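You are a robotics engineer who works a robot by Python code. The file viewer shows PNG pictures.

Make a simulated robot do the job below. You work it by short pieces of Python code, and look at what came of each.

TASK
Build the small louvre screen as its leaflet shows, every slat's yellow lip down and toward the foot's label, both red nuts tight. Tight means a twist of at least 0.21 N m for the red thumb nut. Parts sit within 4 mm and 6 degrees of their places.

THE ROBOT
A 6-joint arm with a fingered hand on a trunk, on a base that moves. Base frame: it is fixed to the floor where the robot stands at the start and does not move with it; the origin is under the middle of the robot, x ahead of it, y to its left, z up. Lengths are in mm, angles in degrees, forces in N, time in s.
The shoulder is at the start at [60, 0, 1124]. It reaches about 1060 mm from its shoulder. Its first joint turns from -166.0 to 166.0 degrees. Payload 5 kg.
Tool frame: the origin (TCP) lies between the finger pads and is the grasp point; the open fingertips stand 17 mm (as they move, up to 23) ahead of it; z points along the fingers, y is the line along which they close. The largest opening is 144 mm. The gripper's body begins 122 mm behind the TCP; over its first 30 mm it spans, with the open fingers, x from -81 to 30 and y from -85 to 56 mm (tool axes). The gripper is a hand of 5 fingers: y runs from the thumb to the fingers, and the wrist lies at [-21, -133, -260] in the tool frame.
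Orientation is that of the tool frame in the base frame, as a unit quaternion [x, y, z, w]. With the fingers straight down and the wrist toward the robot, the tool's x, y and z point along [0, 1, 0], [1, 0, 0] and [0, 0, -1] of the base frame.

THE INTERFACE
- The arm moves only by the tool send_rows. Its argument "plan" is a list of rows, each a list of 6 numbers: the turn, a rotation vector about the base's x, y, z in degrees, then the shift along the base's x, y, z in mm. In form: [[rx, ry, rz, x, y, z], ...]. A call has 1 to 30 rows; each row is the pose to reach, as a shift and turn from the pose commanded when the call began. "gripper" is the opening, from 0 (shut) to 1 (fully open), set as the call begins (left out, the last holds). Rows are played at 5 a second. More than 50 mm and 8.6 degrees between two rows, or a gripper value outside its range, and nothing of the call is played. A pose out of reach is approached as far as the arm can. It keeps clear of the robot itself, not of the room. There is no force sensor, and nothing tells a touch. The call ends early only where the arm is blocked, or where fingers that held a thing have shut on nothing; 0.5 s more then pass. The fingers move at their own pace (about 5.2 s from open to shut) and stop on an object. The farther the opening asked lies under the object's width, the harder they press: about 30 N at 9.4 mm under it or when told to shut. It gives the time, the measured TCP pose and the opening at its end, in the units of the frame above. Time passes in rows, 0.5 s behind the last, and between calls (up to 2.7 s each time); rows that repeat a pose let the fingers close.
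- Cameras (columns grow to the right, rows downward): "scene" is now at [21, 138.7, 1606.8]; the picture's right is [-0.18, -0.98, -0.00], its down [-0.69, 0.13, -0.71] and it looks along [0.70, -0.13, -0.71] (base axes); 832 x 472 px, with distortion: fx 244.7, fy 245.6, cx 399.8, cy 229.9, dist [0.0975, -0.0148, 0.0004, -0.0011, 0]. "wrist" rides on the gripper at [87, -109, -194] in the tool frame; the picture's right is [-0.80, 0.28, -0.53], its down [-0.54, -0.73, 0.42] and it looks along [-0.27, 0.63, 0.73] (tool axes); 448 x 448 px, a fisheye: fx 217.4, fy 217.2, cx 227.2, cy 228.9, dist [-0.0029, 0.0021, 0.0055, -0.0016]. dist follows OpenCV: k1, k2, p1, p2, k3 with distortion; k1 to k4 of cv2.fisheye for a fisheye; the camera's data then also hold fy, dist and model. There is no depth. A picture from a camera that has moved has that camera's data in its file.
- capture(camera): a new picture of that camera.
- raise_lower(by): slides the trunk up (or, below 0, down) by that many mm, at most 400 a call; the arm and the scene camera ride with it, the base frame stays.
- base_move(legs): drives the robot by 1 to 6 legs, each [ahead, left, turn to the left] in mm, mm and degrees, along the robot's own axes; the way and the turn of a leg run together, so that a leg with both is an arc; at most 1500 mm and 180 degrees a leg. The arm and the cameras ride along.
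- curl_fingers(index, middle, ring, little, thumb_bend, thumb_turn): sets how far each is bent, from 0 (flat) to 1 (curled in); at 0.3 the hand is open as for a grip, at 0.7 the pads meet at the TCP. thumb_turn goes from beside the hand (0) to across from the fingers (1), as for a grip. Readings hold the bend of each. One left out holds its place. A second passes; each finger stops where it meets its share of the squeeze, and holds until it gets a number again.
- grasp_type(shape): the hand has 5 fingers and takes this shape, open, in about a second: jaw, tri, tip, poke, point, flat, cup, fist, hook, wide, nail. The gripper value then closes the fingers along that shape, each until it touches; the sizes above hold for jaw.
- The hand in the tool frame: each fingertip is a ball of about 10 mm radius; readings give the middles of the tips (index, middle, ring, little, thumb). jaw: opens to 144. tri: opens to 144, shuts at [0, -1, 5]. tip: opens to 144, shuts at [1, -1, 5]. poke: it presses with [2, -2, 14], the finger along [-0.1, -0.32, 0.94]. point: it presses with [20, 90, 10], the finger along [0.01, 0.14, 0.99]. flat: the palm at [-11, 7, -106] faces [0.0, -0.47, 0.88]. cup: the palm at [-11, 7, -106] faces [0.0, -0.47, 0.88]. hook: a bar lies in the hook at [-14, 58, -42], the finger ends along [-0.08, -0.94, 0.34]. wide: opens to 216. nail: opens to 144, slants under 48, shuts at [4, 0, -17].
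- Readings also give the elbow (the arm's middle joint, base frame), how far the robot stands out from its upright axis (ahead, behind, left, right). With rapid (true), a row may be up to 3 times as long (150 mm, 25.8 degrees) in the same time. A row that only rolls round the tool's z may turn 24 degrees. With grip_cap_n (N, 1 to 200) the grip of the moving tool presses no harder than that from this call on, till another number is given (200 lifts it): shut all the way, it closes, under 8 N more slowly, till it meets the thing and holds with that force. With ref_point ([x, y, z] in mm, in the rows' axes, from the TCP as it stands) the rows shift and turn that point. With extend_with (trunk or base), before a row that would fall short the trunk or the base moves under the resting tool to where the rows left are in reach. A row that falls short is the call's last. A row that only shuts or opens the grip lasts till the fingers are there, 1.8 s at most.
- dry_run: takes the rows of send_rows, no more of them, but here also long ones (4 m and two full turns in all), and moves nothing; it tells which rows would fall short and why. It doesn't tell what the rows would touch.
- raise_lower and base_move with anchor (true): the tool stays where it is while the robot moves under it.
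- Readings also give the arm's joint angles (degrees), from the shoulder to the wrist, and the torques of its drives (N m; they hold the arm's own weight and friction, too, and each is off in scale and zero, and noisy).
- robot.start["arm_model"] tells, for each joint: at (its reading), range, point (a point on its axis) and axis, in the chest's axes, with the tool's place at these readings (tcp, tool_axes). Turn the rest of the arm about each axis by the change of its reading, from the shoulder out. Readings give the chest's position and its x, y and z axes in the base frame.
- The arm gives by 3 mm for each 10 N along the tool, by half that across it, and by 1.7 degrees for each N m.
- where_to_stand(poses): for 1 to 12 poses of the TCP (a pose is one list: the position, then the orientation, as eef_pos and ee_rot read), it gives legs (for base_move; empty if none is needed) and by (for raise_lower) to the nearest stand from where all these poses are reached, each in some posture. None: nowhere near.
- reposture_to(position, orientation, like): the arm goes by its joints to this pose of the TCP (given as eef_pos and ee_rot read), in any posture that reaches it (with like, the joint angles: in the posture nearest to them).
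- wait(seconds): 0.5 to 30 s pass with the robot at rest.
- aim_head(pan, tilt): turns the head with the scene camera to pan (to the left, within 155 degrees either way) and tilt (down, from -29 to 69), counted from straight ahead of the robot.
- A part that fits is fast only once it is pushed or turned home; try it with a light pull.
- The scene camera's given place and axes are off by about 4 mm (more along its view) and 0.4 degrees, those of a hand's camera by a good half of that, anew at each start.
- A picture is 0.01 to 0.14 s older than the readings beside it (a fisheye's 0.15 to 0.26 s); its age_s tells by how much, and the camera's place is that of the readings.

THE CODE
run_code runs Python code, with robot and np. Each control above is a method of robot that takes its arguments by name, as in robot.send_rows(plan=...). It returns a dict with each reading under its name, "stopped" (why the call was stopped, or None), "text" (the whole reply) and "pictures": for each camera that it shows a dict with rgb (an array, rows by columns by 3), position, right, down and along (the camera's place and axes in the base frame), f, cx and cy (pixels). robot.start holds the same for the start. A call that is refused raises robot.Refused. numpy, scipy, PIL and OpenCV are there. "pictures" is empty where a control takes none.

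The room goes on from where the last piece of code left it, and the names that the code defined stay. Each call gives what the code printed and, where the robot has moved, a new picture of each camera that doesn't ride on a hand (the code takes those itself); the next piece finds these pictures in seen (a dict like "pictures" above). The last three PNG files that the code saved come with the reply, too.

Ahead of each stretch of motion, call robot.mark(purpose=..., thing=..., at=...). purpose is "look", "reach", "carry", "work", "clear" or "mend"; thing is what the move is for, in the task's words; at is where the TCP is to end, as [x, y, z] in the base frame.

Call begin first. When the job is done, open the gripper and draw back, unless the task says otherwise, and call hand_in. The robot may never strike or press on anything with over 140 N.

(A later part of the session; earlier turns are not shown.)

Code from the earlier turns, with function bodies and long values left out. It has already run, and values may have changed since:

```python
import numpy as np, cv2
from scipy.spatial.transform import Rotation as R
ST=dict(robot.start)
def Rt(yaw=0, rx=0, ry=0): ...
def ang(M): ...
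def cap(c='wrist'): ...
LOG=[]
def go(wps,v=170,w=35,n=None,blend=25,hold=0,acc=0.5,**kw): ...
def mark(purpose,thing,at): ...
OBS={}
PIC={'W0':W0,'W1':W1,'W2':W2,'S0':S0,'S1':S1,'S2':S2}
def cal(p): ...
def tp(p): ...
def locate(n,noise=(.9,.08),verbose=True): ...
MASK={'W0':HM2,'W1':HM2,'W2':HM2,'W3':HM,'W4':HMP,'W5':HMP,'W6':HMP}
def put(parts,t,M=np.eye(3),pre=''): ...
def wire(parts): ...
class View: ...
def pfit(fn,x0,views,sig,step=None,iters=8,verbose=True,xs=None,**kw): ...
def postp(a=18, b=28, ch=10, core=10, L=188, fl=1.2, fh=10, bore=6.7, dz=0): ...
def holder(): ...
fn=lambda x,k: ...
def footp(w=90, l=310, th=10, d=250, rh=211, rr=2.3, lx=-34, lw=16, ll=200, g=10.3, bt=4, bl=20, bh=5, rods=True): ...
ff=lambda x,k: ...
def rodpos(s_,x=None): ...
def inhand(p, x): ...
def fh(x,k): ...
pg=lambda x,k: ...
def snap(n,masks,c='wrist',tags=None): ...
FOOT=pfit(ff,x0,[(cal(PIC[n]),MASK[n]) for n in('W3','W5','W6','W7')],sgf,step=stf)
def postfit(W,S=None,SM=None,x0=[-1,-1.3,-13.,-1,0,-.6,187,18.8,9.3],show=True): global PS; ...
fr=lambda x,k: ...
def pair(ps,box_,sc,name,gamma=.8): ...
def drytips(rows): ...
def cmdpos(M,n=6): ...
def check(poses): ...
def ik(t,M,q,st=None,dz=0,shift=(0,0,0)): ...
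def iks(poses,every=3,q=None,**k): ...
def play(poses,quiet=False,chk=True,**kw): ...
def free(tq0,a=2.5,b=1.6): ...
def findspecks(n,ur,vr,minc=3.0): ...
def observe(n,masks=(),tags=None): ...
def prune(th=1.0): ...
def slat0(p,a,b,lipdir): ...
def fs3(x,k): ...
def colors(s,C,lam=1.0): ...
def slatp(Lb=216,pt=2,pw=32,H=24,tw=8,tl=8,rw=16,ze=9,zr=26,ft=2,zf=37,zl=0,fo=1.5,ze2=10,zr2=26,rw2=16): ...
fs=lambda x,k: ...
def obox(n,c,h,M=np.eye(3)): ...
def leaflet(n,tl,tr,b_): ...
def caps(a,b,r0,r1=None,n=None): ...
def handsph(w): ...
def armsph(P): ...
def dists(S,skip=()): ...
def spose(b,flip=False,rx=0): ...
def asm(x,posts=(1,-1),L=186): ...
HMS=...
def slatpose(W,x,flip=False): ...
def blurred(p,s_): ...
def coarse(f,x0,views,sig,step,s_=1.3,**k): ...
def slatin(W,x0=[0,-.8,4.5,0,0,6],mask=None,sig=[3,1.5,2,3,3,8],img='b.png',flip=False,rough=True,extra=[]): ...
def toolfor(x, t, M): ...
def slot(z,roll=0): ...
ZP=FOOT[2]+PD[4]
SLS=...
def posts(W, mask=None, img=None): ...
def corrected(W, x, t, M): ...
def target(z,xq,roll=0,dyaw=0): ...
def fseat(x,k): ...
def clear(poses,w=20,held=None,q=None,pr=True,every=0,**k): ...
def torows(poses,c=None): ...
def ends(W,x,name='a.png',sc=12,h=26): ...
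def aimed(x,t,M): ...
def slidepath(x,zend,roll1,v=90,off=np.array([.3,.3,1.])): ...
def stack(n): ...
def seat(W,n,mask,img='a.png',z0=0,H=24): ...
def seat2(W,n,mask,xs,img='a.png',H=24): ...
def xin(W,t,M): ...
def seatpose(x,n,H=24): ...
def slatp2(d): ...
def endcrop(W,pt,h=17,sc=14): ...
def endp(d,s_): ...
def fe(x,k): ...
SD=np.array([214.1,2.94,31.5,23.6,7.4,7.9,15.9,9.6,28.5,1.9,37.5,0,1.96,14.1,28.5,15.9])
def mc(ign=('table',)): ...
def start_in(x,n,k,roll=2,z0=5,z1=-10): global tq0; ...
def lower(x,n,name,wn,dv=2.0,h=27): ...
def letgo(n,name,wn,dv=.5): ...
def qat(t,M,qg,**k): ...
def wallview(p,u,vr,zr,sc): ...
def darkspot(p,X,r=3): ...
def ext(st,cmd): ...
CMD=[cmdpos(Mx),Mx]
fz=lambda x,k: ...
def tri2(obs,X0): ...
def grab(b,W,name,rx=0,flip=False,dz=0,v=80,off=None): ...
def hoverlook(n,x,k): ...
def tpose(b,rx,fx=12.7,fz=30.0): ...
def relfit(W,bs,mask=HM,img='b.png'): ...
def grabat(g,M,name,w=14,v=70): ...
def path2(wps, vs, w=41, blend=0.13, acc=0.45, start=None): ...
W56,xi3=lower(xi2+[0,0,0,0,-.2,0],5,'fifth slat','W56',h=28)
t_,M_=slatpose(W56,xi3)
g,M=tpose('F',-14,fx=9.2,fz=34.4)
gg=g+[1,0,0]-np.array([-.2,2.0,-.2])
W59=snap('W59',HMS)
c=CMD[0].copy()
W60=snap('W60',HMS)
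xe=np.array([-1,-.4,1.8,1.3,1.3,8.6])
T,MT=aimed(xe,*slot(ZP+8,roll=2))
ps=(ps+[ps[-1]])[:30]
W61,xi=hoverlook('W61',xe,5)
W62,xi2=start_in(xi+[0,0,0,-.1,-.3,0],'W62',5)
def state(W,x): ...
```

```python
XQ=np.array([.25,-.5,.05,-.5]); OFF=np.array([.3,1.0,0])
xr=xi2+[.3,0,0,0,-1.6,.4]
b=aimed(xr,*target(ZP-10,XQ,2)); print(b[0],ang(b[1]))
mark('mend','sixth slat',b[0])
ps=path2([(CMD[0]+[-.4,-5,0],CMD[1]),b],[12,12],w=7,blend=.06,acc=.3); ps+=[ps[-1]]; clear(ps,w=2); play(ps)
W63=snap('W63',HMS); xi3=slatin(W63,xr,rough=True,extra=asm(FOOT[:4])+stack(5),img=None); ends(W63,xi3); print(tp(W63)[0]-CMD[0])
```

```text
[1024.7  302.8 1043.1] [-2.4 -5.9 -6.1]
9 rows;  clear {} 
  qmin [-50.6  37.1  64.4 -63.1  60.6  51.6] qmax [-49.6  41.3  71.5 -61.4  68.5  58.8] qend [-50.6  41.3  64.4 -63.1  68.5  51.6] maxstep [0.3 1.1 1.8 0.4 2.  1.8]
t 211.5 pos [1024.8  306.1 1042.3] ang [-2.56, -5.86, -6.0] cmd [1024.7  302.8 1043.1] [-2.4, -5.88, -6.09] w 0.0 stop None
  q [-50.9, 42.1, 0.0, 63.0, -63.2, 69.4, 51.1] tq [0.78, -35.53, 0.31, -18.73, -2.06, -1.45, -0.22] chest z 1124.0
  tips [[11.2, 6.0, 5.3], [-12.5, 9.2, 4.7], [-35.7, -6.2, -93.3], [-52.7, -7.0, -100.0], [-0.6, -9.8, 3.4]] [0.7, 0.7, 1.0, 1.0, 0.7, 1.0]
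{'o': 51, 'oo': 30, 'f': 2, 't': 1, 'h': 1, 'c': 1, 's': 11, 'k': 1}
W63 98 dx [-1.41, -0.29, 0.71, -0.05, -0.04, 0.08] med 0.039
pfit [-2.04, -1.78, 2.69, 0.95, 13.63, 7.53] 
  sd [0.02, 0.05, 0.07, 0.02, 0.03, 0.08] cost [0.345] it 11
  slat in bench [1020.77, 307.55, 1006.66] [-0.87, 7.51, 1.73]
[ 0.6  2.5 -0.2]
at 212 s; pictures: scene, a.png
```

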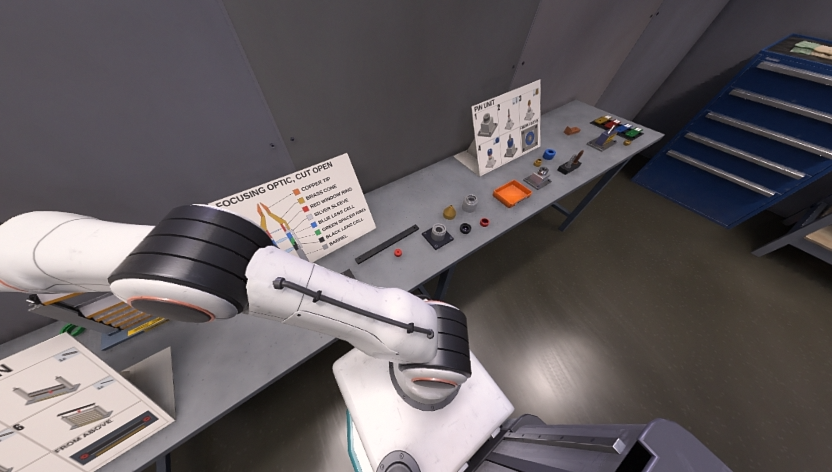

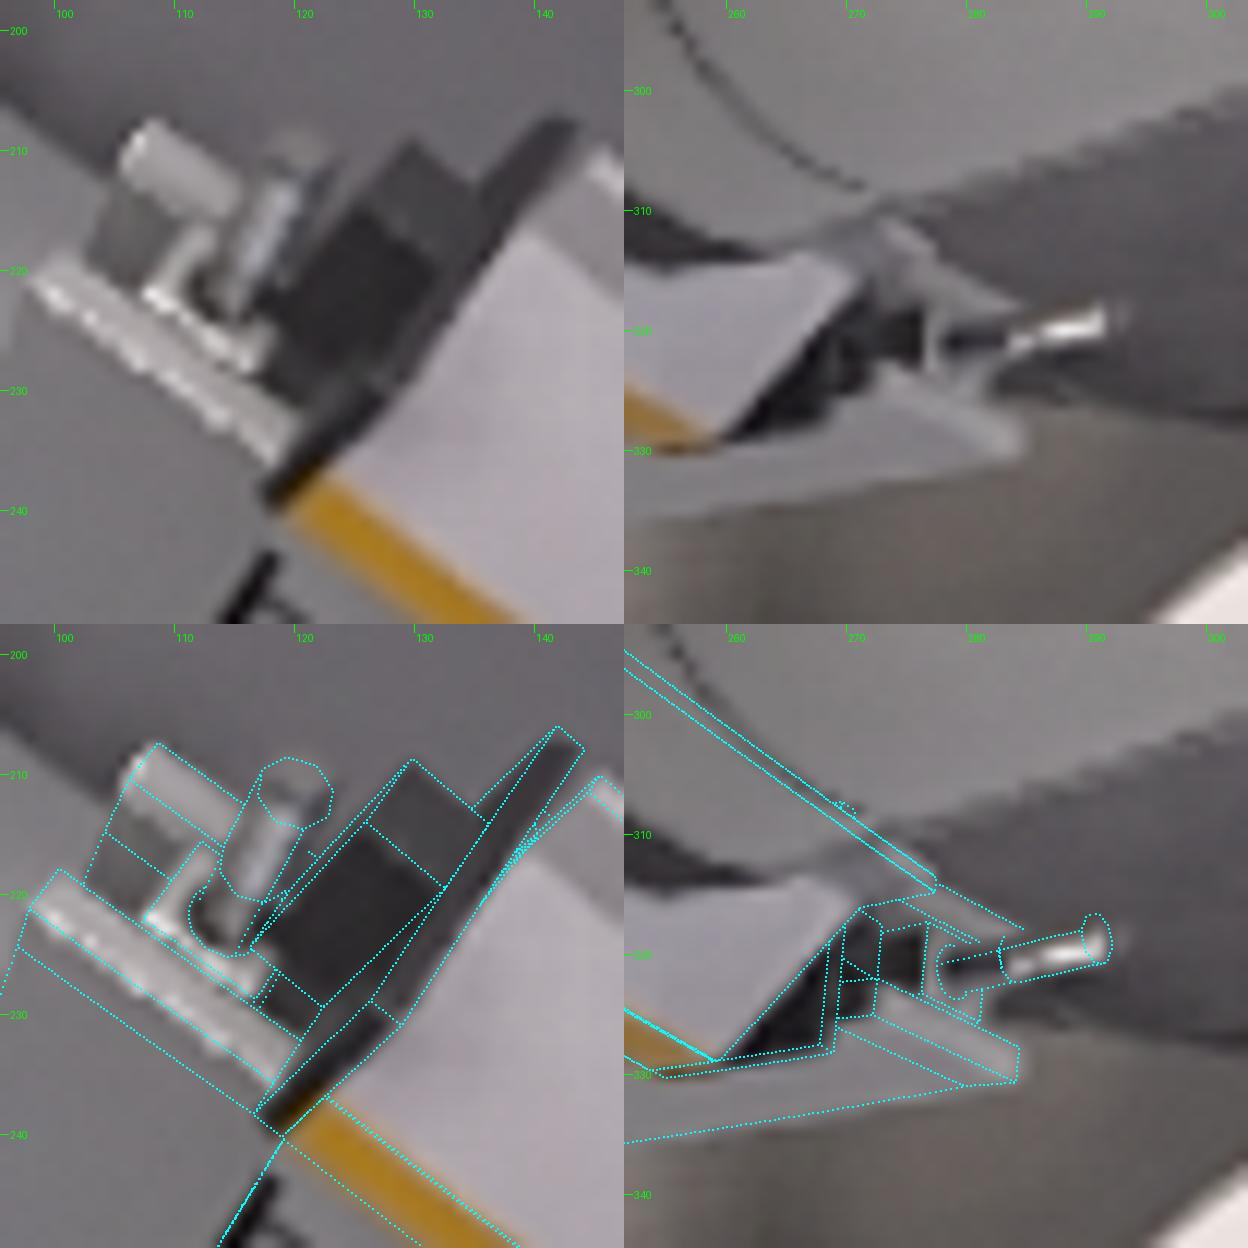

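```python
mark('mend','sixth slat',CMD[0]+[-.3,-6.5,0])
go([(CMD[0]+[-.3,-6.5,0],CMD[1])],v=15,acc=.3,hold=1)
W64=snap('W64',HMS); xi4=slatin(W64,xi3,rough=True,extra=asm(FOOT[:4])+stack(5),img=None); ends(W64,xi4); print(tp(W64)[0]-CMD[0])
```

```text
t 212.7 pos [1024.6  301.3 1042.4] ang [-2.31, -5.48, -6.31] cmd [1024.4  296.3 1043.1] [-2.4, -5.88, -6.09] w 0.0 stop None
  q [-50.7, 41.4, 0.0, 64.0, -62.9, 69.1, 50.8] tq [4.67, -36.75, 0.46, -17.01, -2.87, -0.43, -0.5] chest z 1124.0
  tips [[11.2, 6.0, 5.3], [-12.9, 7.2, 5.4], [-35.7, -6.2, -93.3], [-52.7, -7.0, -100.0], [0.3, -9.6, 3.8]] [0.7, 0.7, 1.0, 1.0, 0.7, 1.0]
{'o': 49, 'oo': 25, 'f': 2, 't': 1, 'h': 1, 'c': 1, 's': 13, 'k': 1}
W64 93 dx [-0.9, 0.38, 1.76, -0.02, 0.02, 0.0] med 0.046
pfit [-1.49, -1.58, 3.04, 1.36, 10.38, 6.74] 
  sd [0.02, 0.04, 0.06, 0.02, 0.03, 0.08] cost [0.384] it 8
  slat in bench [1020.43, 301.98, 1005.83] [-0.66, 3.98, 1.35]
[ 0.1  5.  -0.4]
at 213 s; pictures: scene, a.png
```

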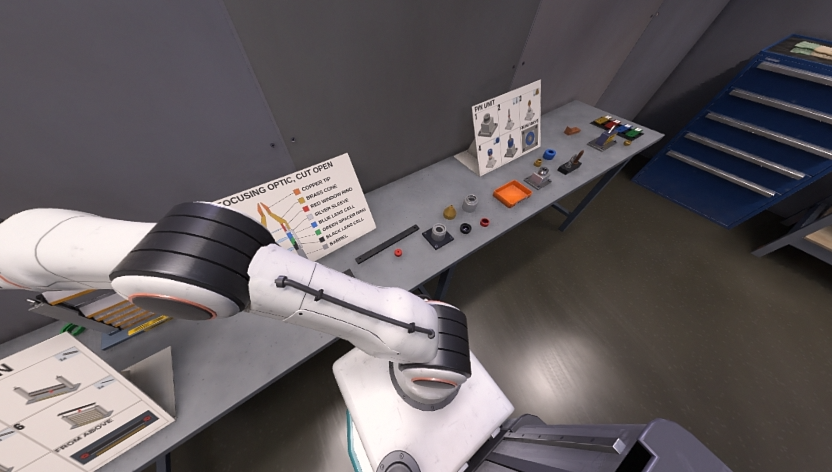

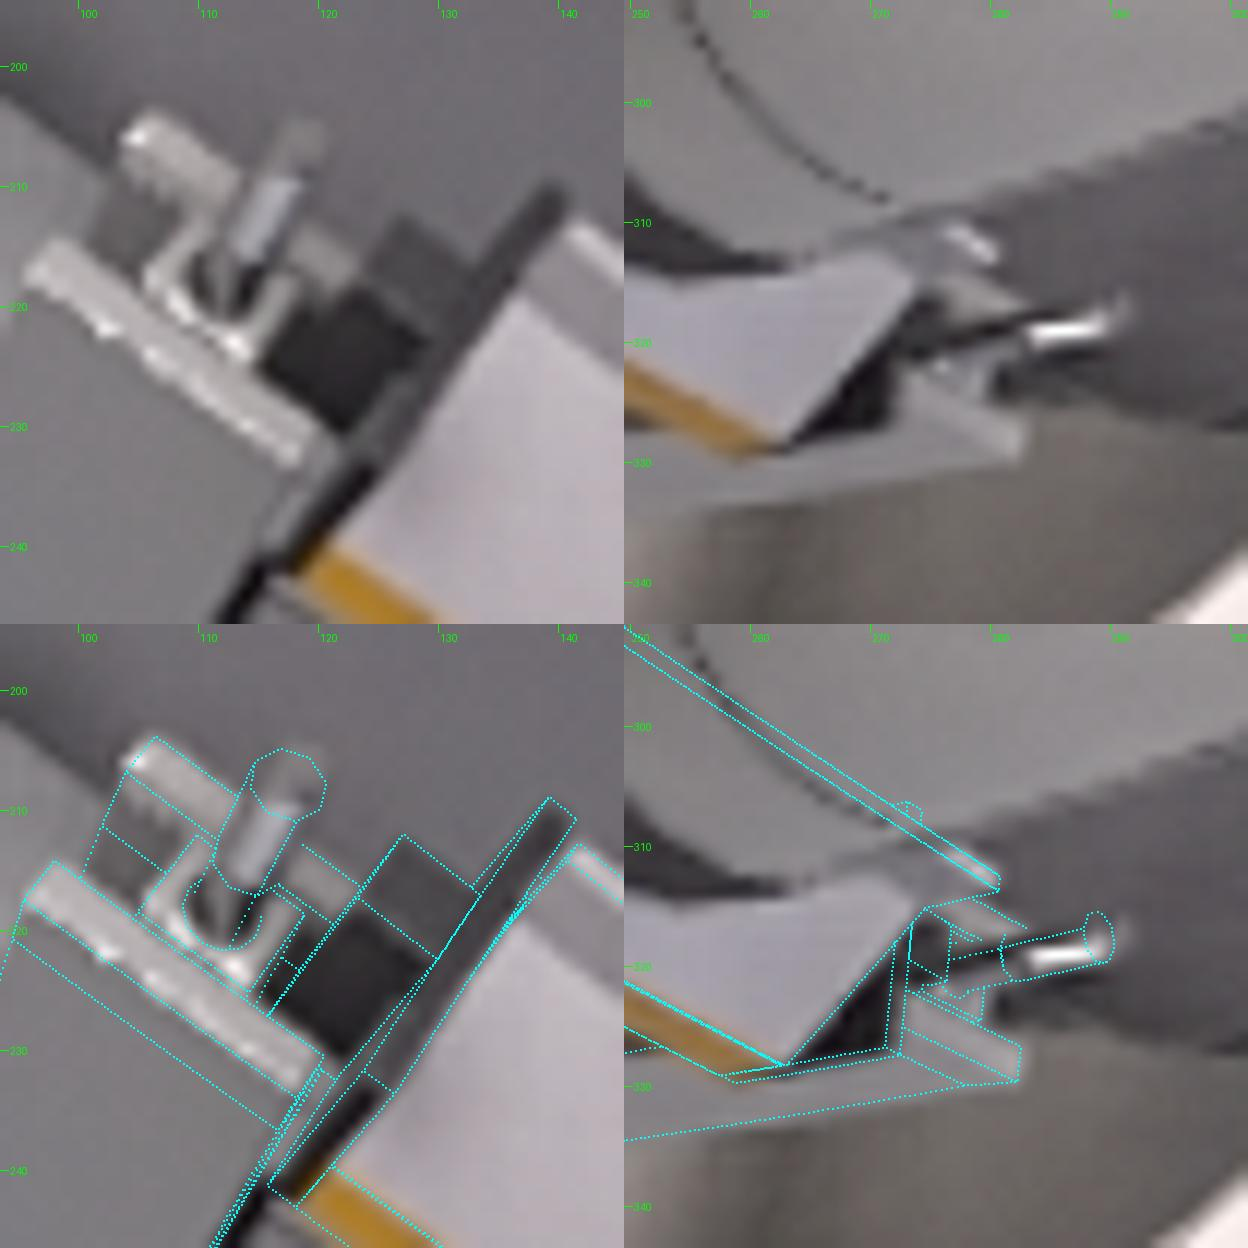

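```python
c=CMD[0].copy()
w1=(np.array([1024.6,299.,c[2]-12.4]),Rt(-2.1,-5.5,-2.6)); w2=(np.array([1024.6,302.8,c[2]-16]),Rt(-2.1,-5.5,-3.4)); w3=(np.array([1024.6,303.6,1018.8]),Rt(-2.1,-5.5,-3.6)); w4=(np.array([1024.6,305.8,1017.5]),w3[1])
mark('carry','sixth slat',w4[0])
ps=path2([w1,w2,w3,w4],[25,20,30,10],w=9,blend=.06,acc=.3); ps+=[ps[-1]]; play(ps)
W65=snap('W65',HMS); xi5=slatin(W65,xi4*[1,1,1,1,.4,1],rough=True,extra=asm(FOOT[:4])+stack(5)); print(tp(W65)[0]-CMD[0])
```

```text
t 214.9 pos [1024.6  304.1 1018. ] ang [-2.41, -5.43, -3.84] cmd [1024.6  305.8 1017.5] [-2.1, -5.5, -3.6] w 0.0 stop None
  q [-50.2, 41.6, 0.0, 67.4, -61.8, 63.5, 56.2] tq [-3.96, -35.28, 0.16, -20.46, -1.17, -2.76, 0.19] chest z 1123.7
  tips [[12.9, 7.3, 4.6], [-12.9, 7.2, 5.4], [-35.7, -6.2, -93.3], [-52.7, -7.0, -100.0], [-2.4, -11.2, 3.9]] [0.7, 0.7, 1.0, 1.0, 0.7, 1.0]
{'o': 44, 'oo': 23, 'f': 2, 't': 1, 'h': 1, 'c': 1, 's': 11, 'k': 1}
W65 84 dx [0.02, -0.01, 0.83, 0.02, 0.04, 0.01] med 0.055
pfit [-2.94, -1.8, 2.78, 1.31, 10.62, 8.06] 
  sd [0.02, 0.04, 0.06, 0.02, 0.03, 0.08] cost [0.373] it 8
  slat in bench [1020.28, 304.9, 981.21] [-0.47, 6.68, 2.67]
[ 0.9 -1.8  0.1]
at 215 s; pictures: scene, b.png
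```

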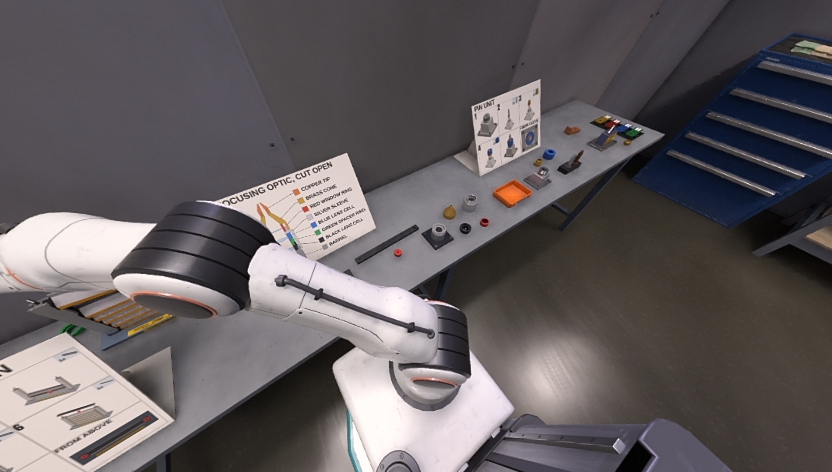

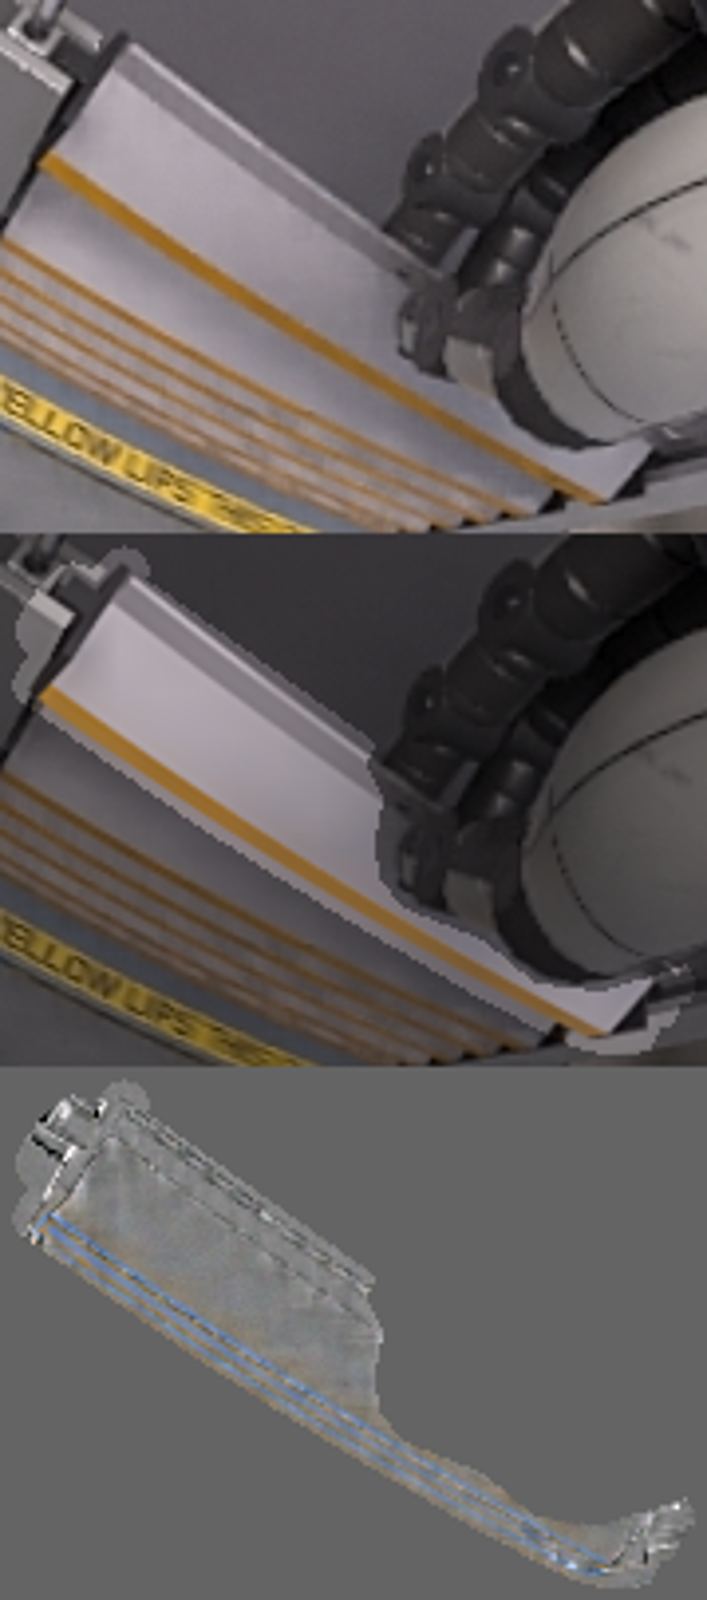

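```python
c=CMD[0].copy()
w1=(np.array([1024.5,303.6,c[2]+2.5]),Rt(-2.1,-5.5,-5.8)); w2=(np.array([1024.5,305.3,c[2]+7]),Rt(-2.1,-5.5,-9.3))
mark('mend','sixth slat',w2[0])
ps=path2([w1,w2],[15,15],w=9,blend=.06,acc=.3); ps+=[ps[-1]]; clear(ps,w=2); play(ps)
W66=snap('W66',HMS); xi6=slatin(W66,xi5,rough=True,extra=asm(FOOT[:4])+stack(5)); print(tp(W66)[0]-CMD[0])
```

```text
6 rows;  clear {('hand', 'stack'): (37, 0)} 
  qmin [-51.5  41.5  60.8 -65.   63.5  49.3] qmax [-50.3  45.   67.5 -62.   72.   56. ] qend [-51.5  45.   60.8 -65.   72.   49.3] maxstep [0.4 1.2 2.3 1.  2.8 2.2]
t 216.2 pos [1024.4  305.4 1023.8] ang [-2.1, -5.5, -9.77] cmd [1024.5  305.3 1024.5] [-2.1, -5.5, -9.3] w 0.0 stop None
  q [-51.7, 45.6, 0.0, 59.8, -65.3, 72.9, 48.6] tq [0.44, -37.96, 0.04, -18.97, -2.32, -1.62, -0.11] chest z 1123.9
  tips [[12.9, 7.3, 4.6], [-13.4, 9.1, 5.0], [-35.7, -6.2, -93.3], [-52.7, -7.0, -100.0], [-0.2, -9.7, 4.4]] [0.7, 0.7, 1.0, 1.0, 0.7, 1.0]
{'f': 2, 't': 1, 'c': 1, 's': 7, 'k': 1}
W66 12 dx [-0.83, -0.16, -0.05, 0.08, -0.19, 0.2] med 0.103
pfit [-2.73, -2.06, 2.25, 1.74, 11.04, 6.39] 
  sd [0.02, 0.05, 0.07, 0.02, 0.03, 0.07] cost [0.378] it 2
  slat in bench [1019.27, 305.31, 987.6] [-0.33, 1.47, 1.14]
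[-0.6  2.1 -1. ]
at 216 s; pictures: scene, b.png
```

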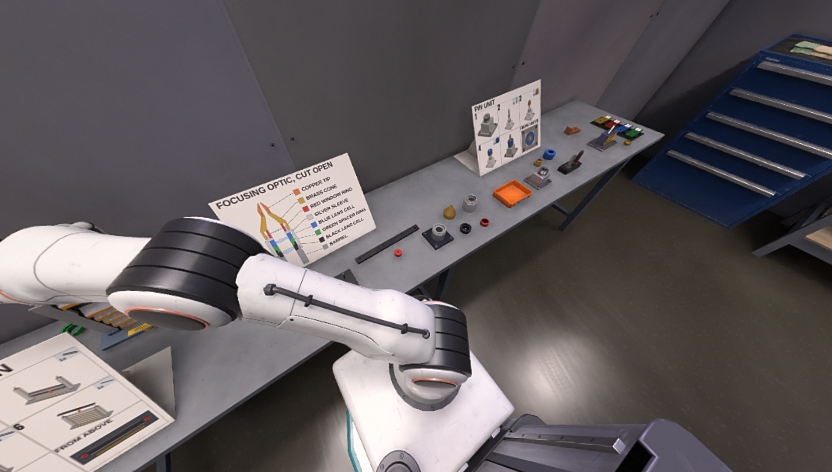

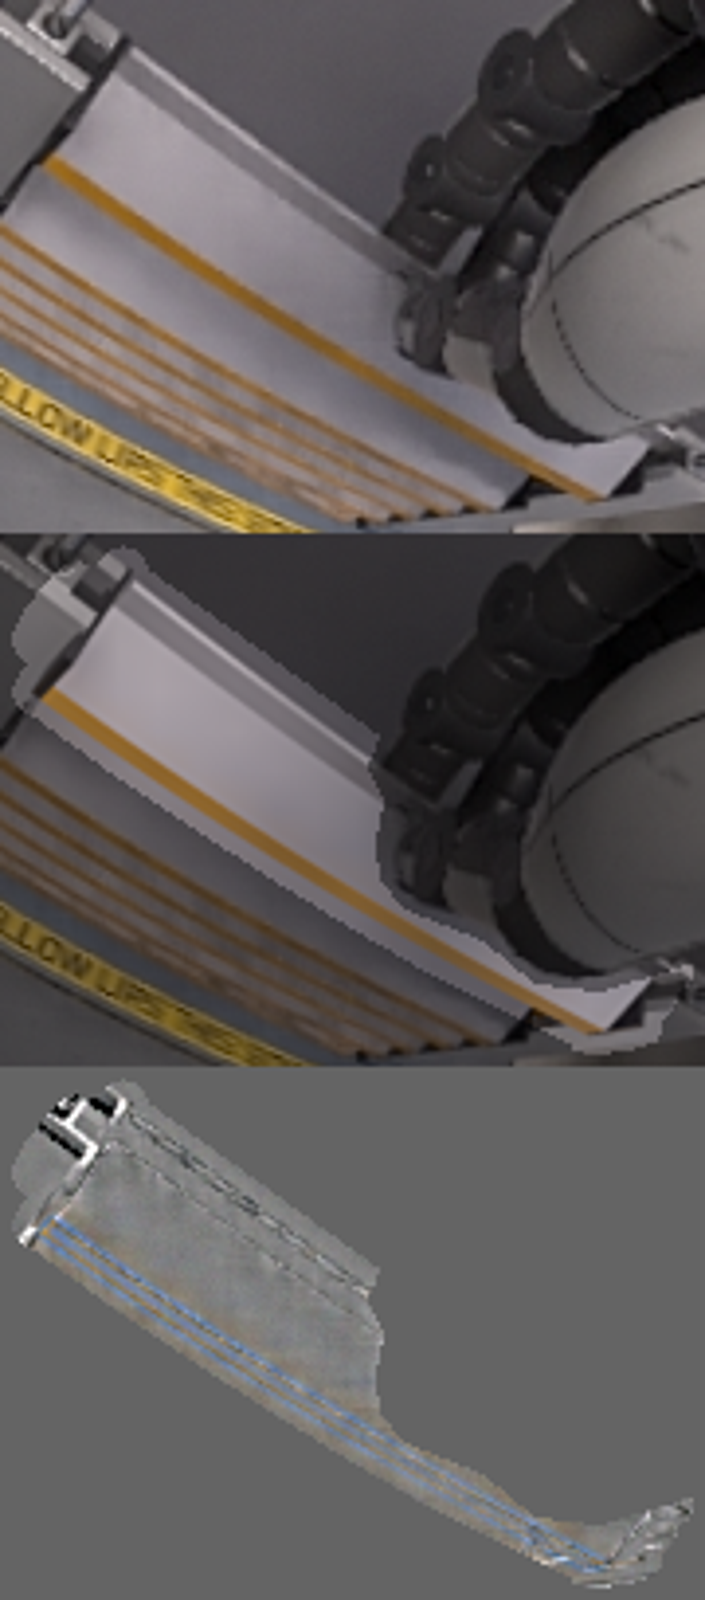

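```python
print(observe('W66',HMS)); locate('W66')
for W,z in ((W65,[29,6.7,2]),(W66,[35,1.5,1])): xc=seat2(W,6,HMS,z)
S13=snap('S13',[],'scene')
```

```text
{'o': 21, 'oo': 10, 'f': 2, 't': 1, 'h': 1, 'c': 1, 's': 10, 'k': 1}
W66 47 dx [-0.41, 0.03, 0.91, 0.04, -0.33, 0.23] med 0.048
pfit [-0.02, 0.48, -0.01, -0.13, -0.67, 27.39, 7.15, 3.29, 0.31, 0.75, 1.68, 0.4] 
  sd [0.01, 0.02, 0.01, 0.04, 0.03, 0.07, 0.03, 0.09, 0.03, 0.04, 0.07, 0.02] cost [0.576] it 11
pfit [0.0, 0.89, -0.04, -0.71, -1.28, 33.13, 2.07, 1.57, 0.28, 0.57, 1.27, 0.58] 
  sd [0.01, 0.02, 0.01, 0.04, 0.04, 0.07, 0.03, 0.09, 0.04, 0.04, 0.07, 0.02] cost [0.56] it 13
{'o': 86, 'oo': 58, 'l': 7, 'f': 1, 'k': 1}
S13 153 dx [-1.27, 0.65, -0.1, 0.04, 0.05, 0.0] med 0.037
at 216 s; pictures: a.png
```

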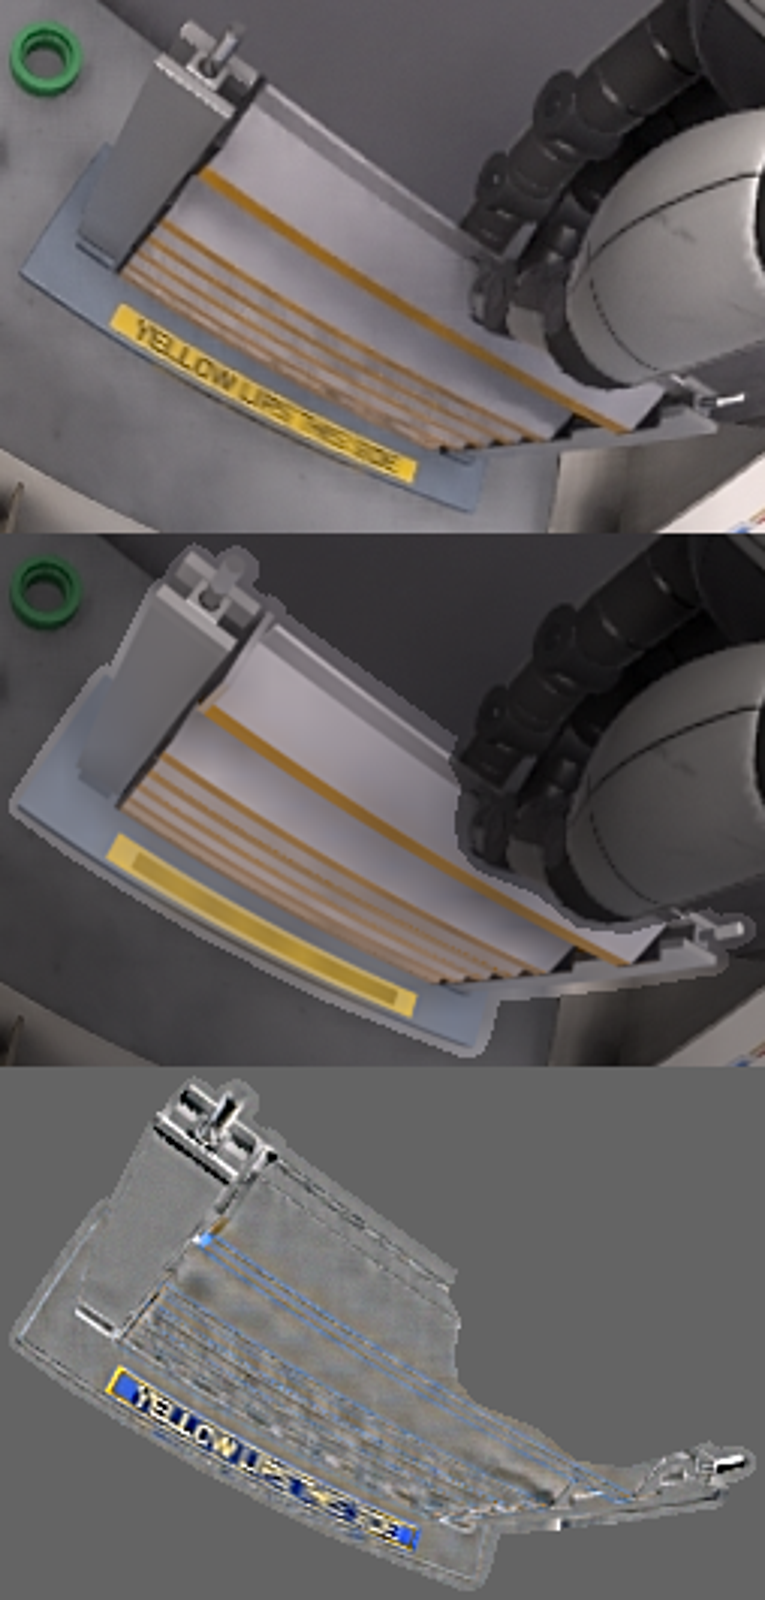

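```python
def snap(n,masks,c='wrist',tags=None):
    p=cap(c); PIC[n]=p; MASK[n]=masks; c1=observe(n,masks,tags)
    if n in OBS:
        locate(n,verbose=False); c1=observe(n,masks,tags); print(c1); locate(n,noise=(1.,.15))
    return p
locate('W66',noise=(1.,.15))
xi6=slatin(W66,xi6,rough=False,extra=asm(FOOT[:4])+stack(5))
posts.extra=put(slatp(*SD),*slatpose(W66,xi6),'S')+stack(5); posts(W66); ends(W66,xi6)
x=pfit(lambda x,k: asm(FOOT[:4]+[0,.5,0,0])+put(stack(5),[x[0],x[1],x[2]])+put(slatp(*SD),*slatpose(W66,xi6),'S'),[0,1.3,1],[(cal(W66),HMS)],[1,1,1],only=['K4'])
```

```text
W66 47 dx [0.37, -0.02, 0.93, 0.03, -0.41, 0.26] med 0.047
pfit [-2.73, -2.04, 2.28, 1.73, 11.03, 6.41] 
  sd [0.02, 0.05, 0.07, 0.02, 0.03, 0.08] cost [0.352] it 1
  slat in bench [1019.65, 304.68, 987.06] [-0.32, 1.65, 1.29]
pfit [-0.32, 0.72, -0.4, -0.16, 0.53, 0.27, 0.15] 
  sd [0.06, 0.02, 0.06, 0.11, 0.08, 0.1, 0.18] cost [0.615] it 6
pfit [0.39, 1.29, 1.57] 
  sd [0.03, 0.03, 0.07] cost [0.368] it 5
at 216 s; pictures: b.png, a.png
```

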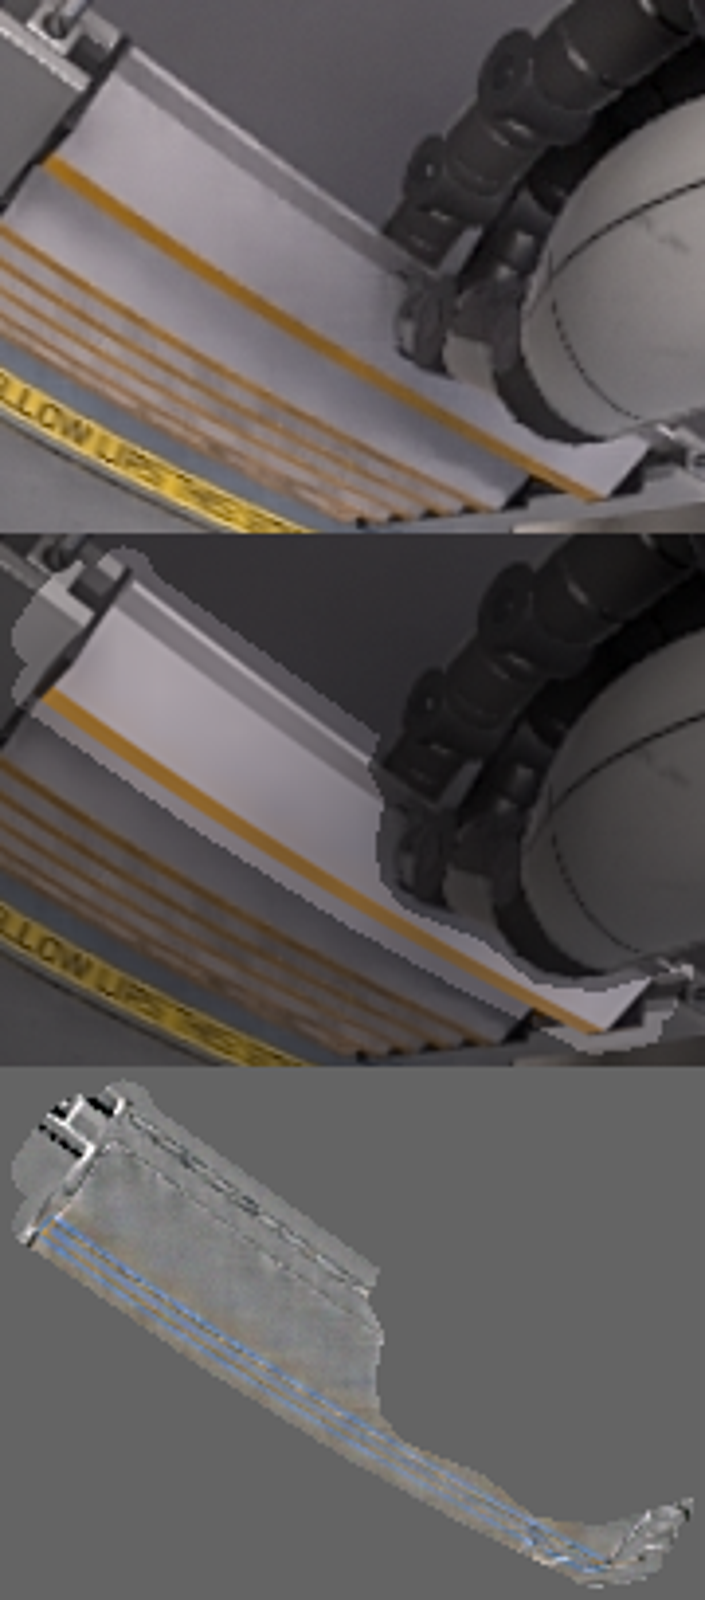

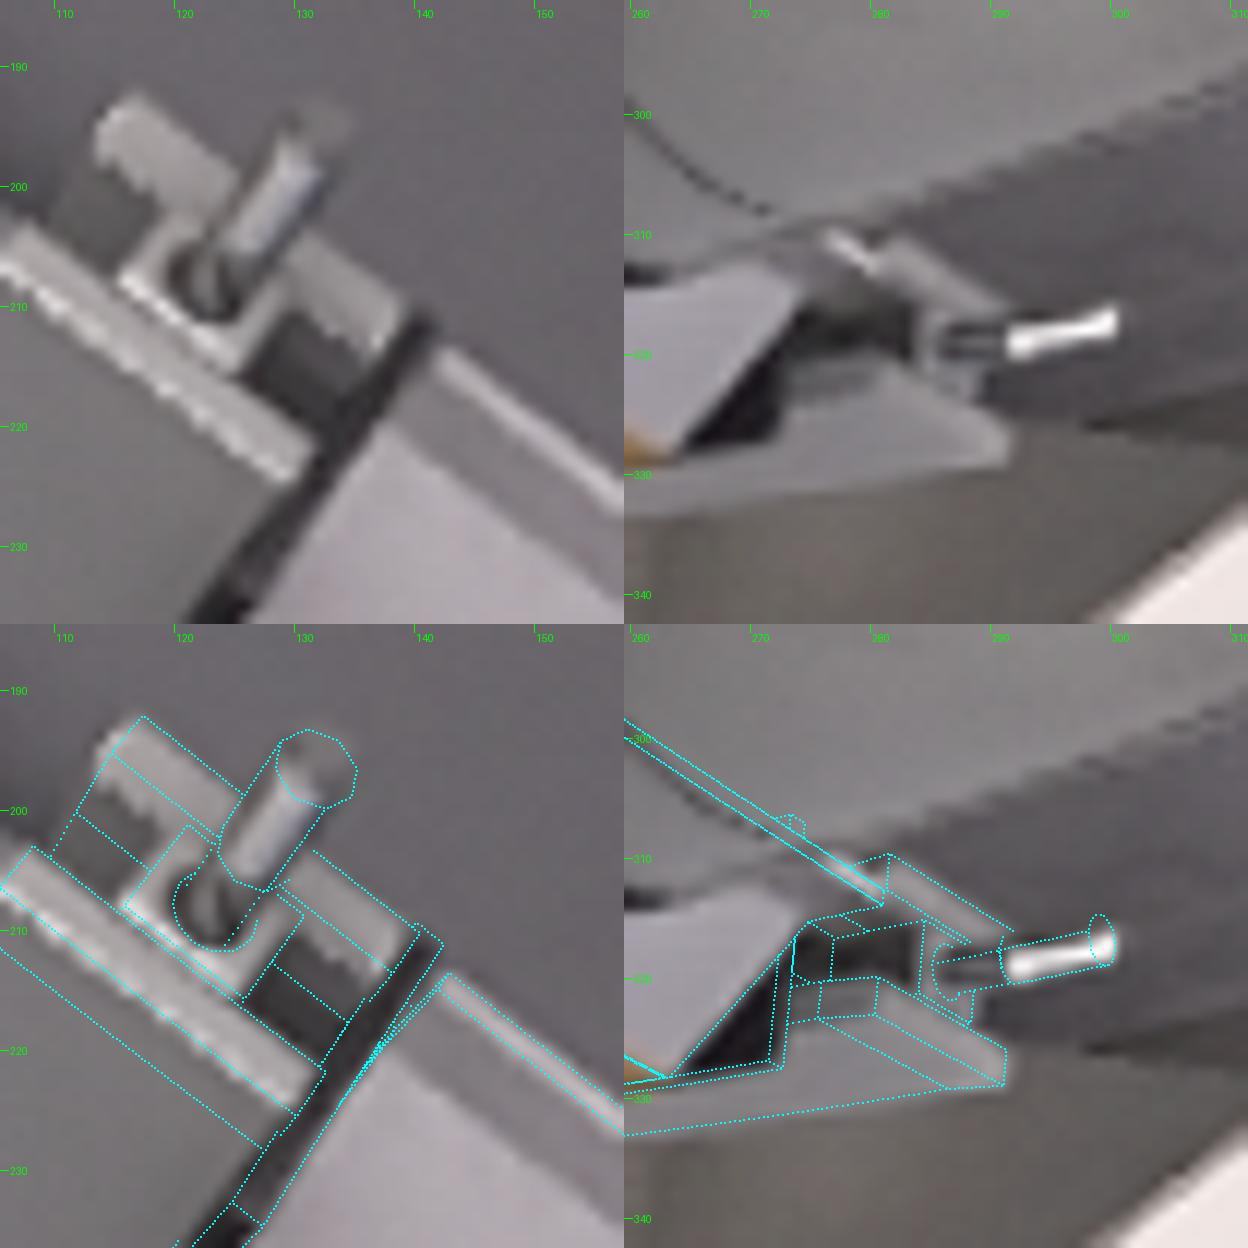

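```python
W67=letgo(6,'sixth slat','W67',dv=-.7)
```

```text
t 218.5 pos [1023.9  305.7 1024.1] ang [-2.1, -5.5, -9.77] cmd [1024.5  304.6 1024.5] [-2.1, -5.5, -9.3] w 15.2 stop None
  q [-51.6, 45.4, 0.0, 60.1, -65.3, 72.6, 48.8] tq [1.64, -38.35, -0.05, -17.99, -2.58, -1.23, -0.18] chest z 1123.9
  tips [[11.9, 17.7, 6.4], [-12.9, 17.8, 5.1], [-36.6, -10.5, -77.7], [-51.5, -10.9, -88.0], [0.2, -20.1, 3.5]] [0.65, 0.66, 0.95, 0.96, 0.66, 1.0]
{'o': 48, 'oo': 27, 'f': 2, 't': 1, 'h': 1, 'c': 1, 's': 11, 'k': 1}
W67 92 dx [-0.98, -1.93, 0.37, 0.12, 0.02, -0.07] med 0.046
pfit [0.1, 0.37, -0.02, 0.72, 0.42, 1.61, -0.25, 0.16, 0.47, 0.67, 1.32, -0.1] 
  sd [0.01, 0.02, 0.01, 0.04, 0.04, 0.09, 0.04, 0.09, 0.05, 0.05, 0.1, 0.02] cost [0.57] it 10
pfit [0.1, 0.34, -0.02, -0.54, 0.54, 8.14, 4.17, 2.94, 0.57, 0.25, 1.07, 0.12] 
  sd [0.01, 0.02, 0.01, 0.06, 0.05, 0.12, 0.05, 0.18, 0.05, 0.06, 0.11, 0.03] cost [0.729] it 13
pfit [0.09, 0.36, -0.02, -0.38, 1.01, 4.71, 0.35, -1.25, 0.47, 0.68, 1.29, 0.2] 
  sd [0.01, 0.02, 0.01, 0.05, 0.05, 0.09, 0.05, 0.09, 0.05, 0.05, 0.1, 0.03] cost [0.58] it 13
at 219 s; pictures: scene, a.png, b.png
```

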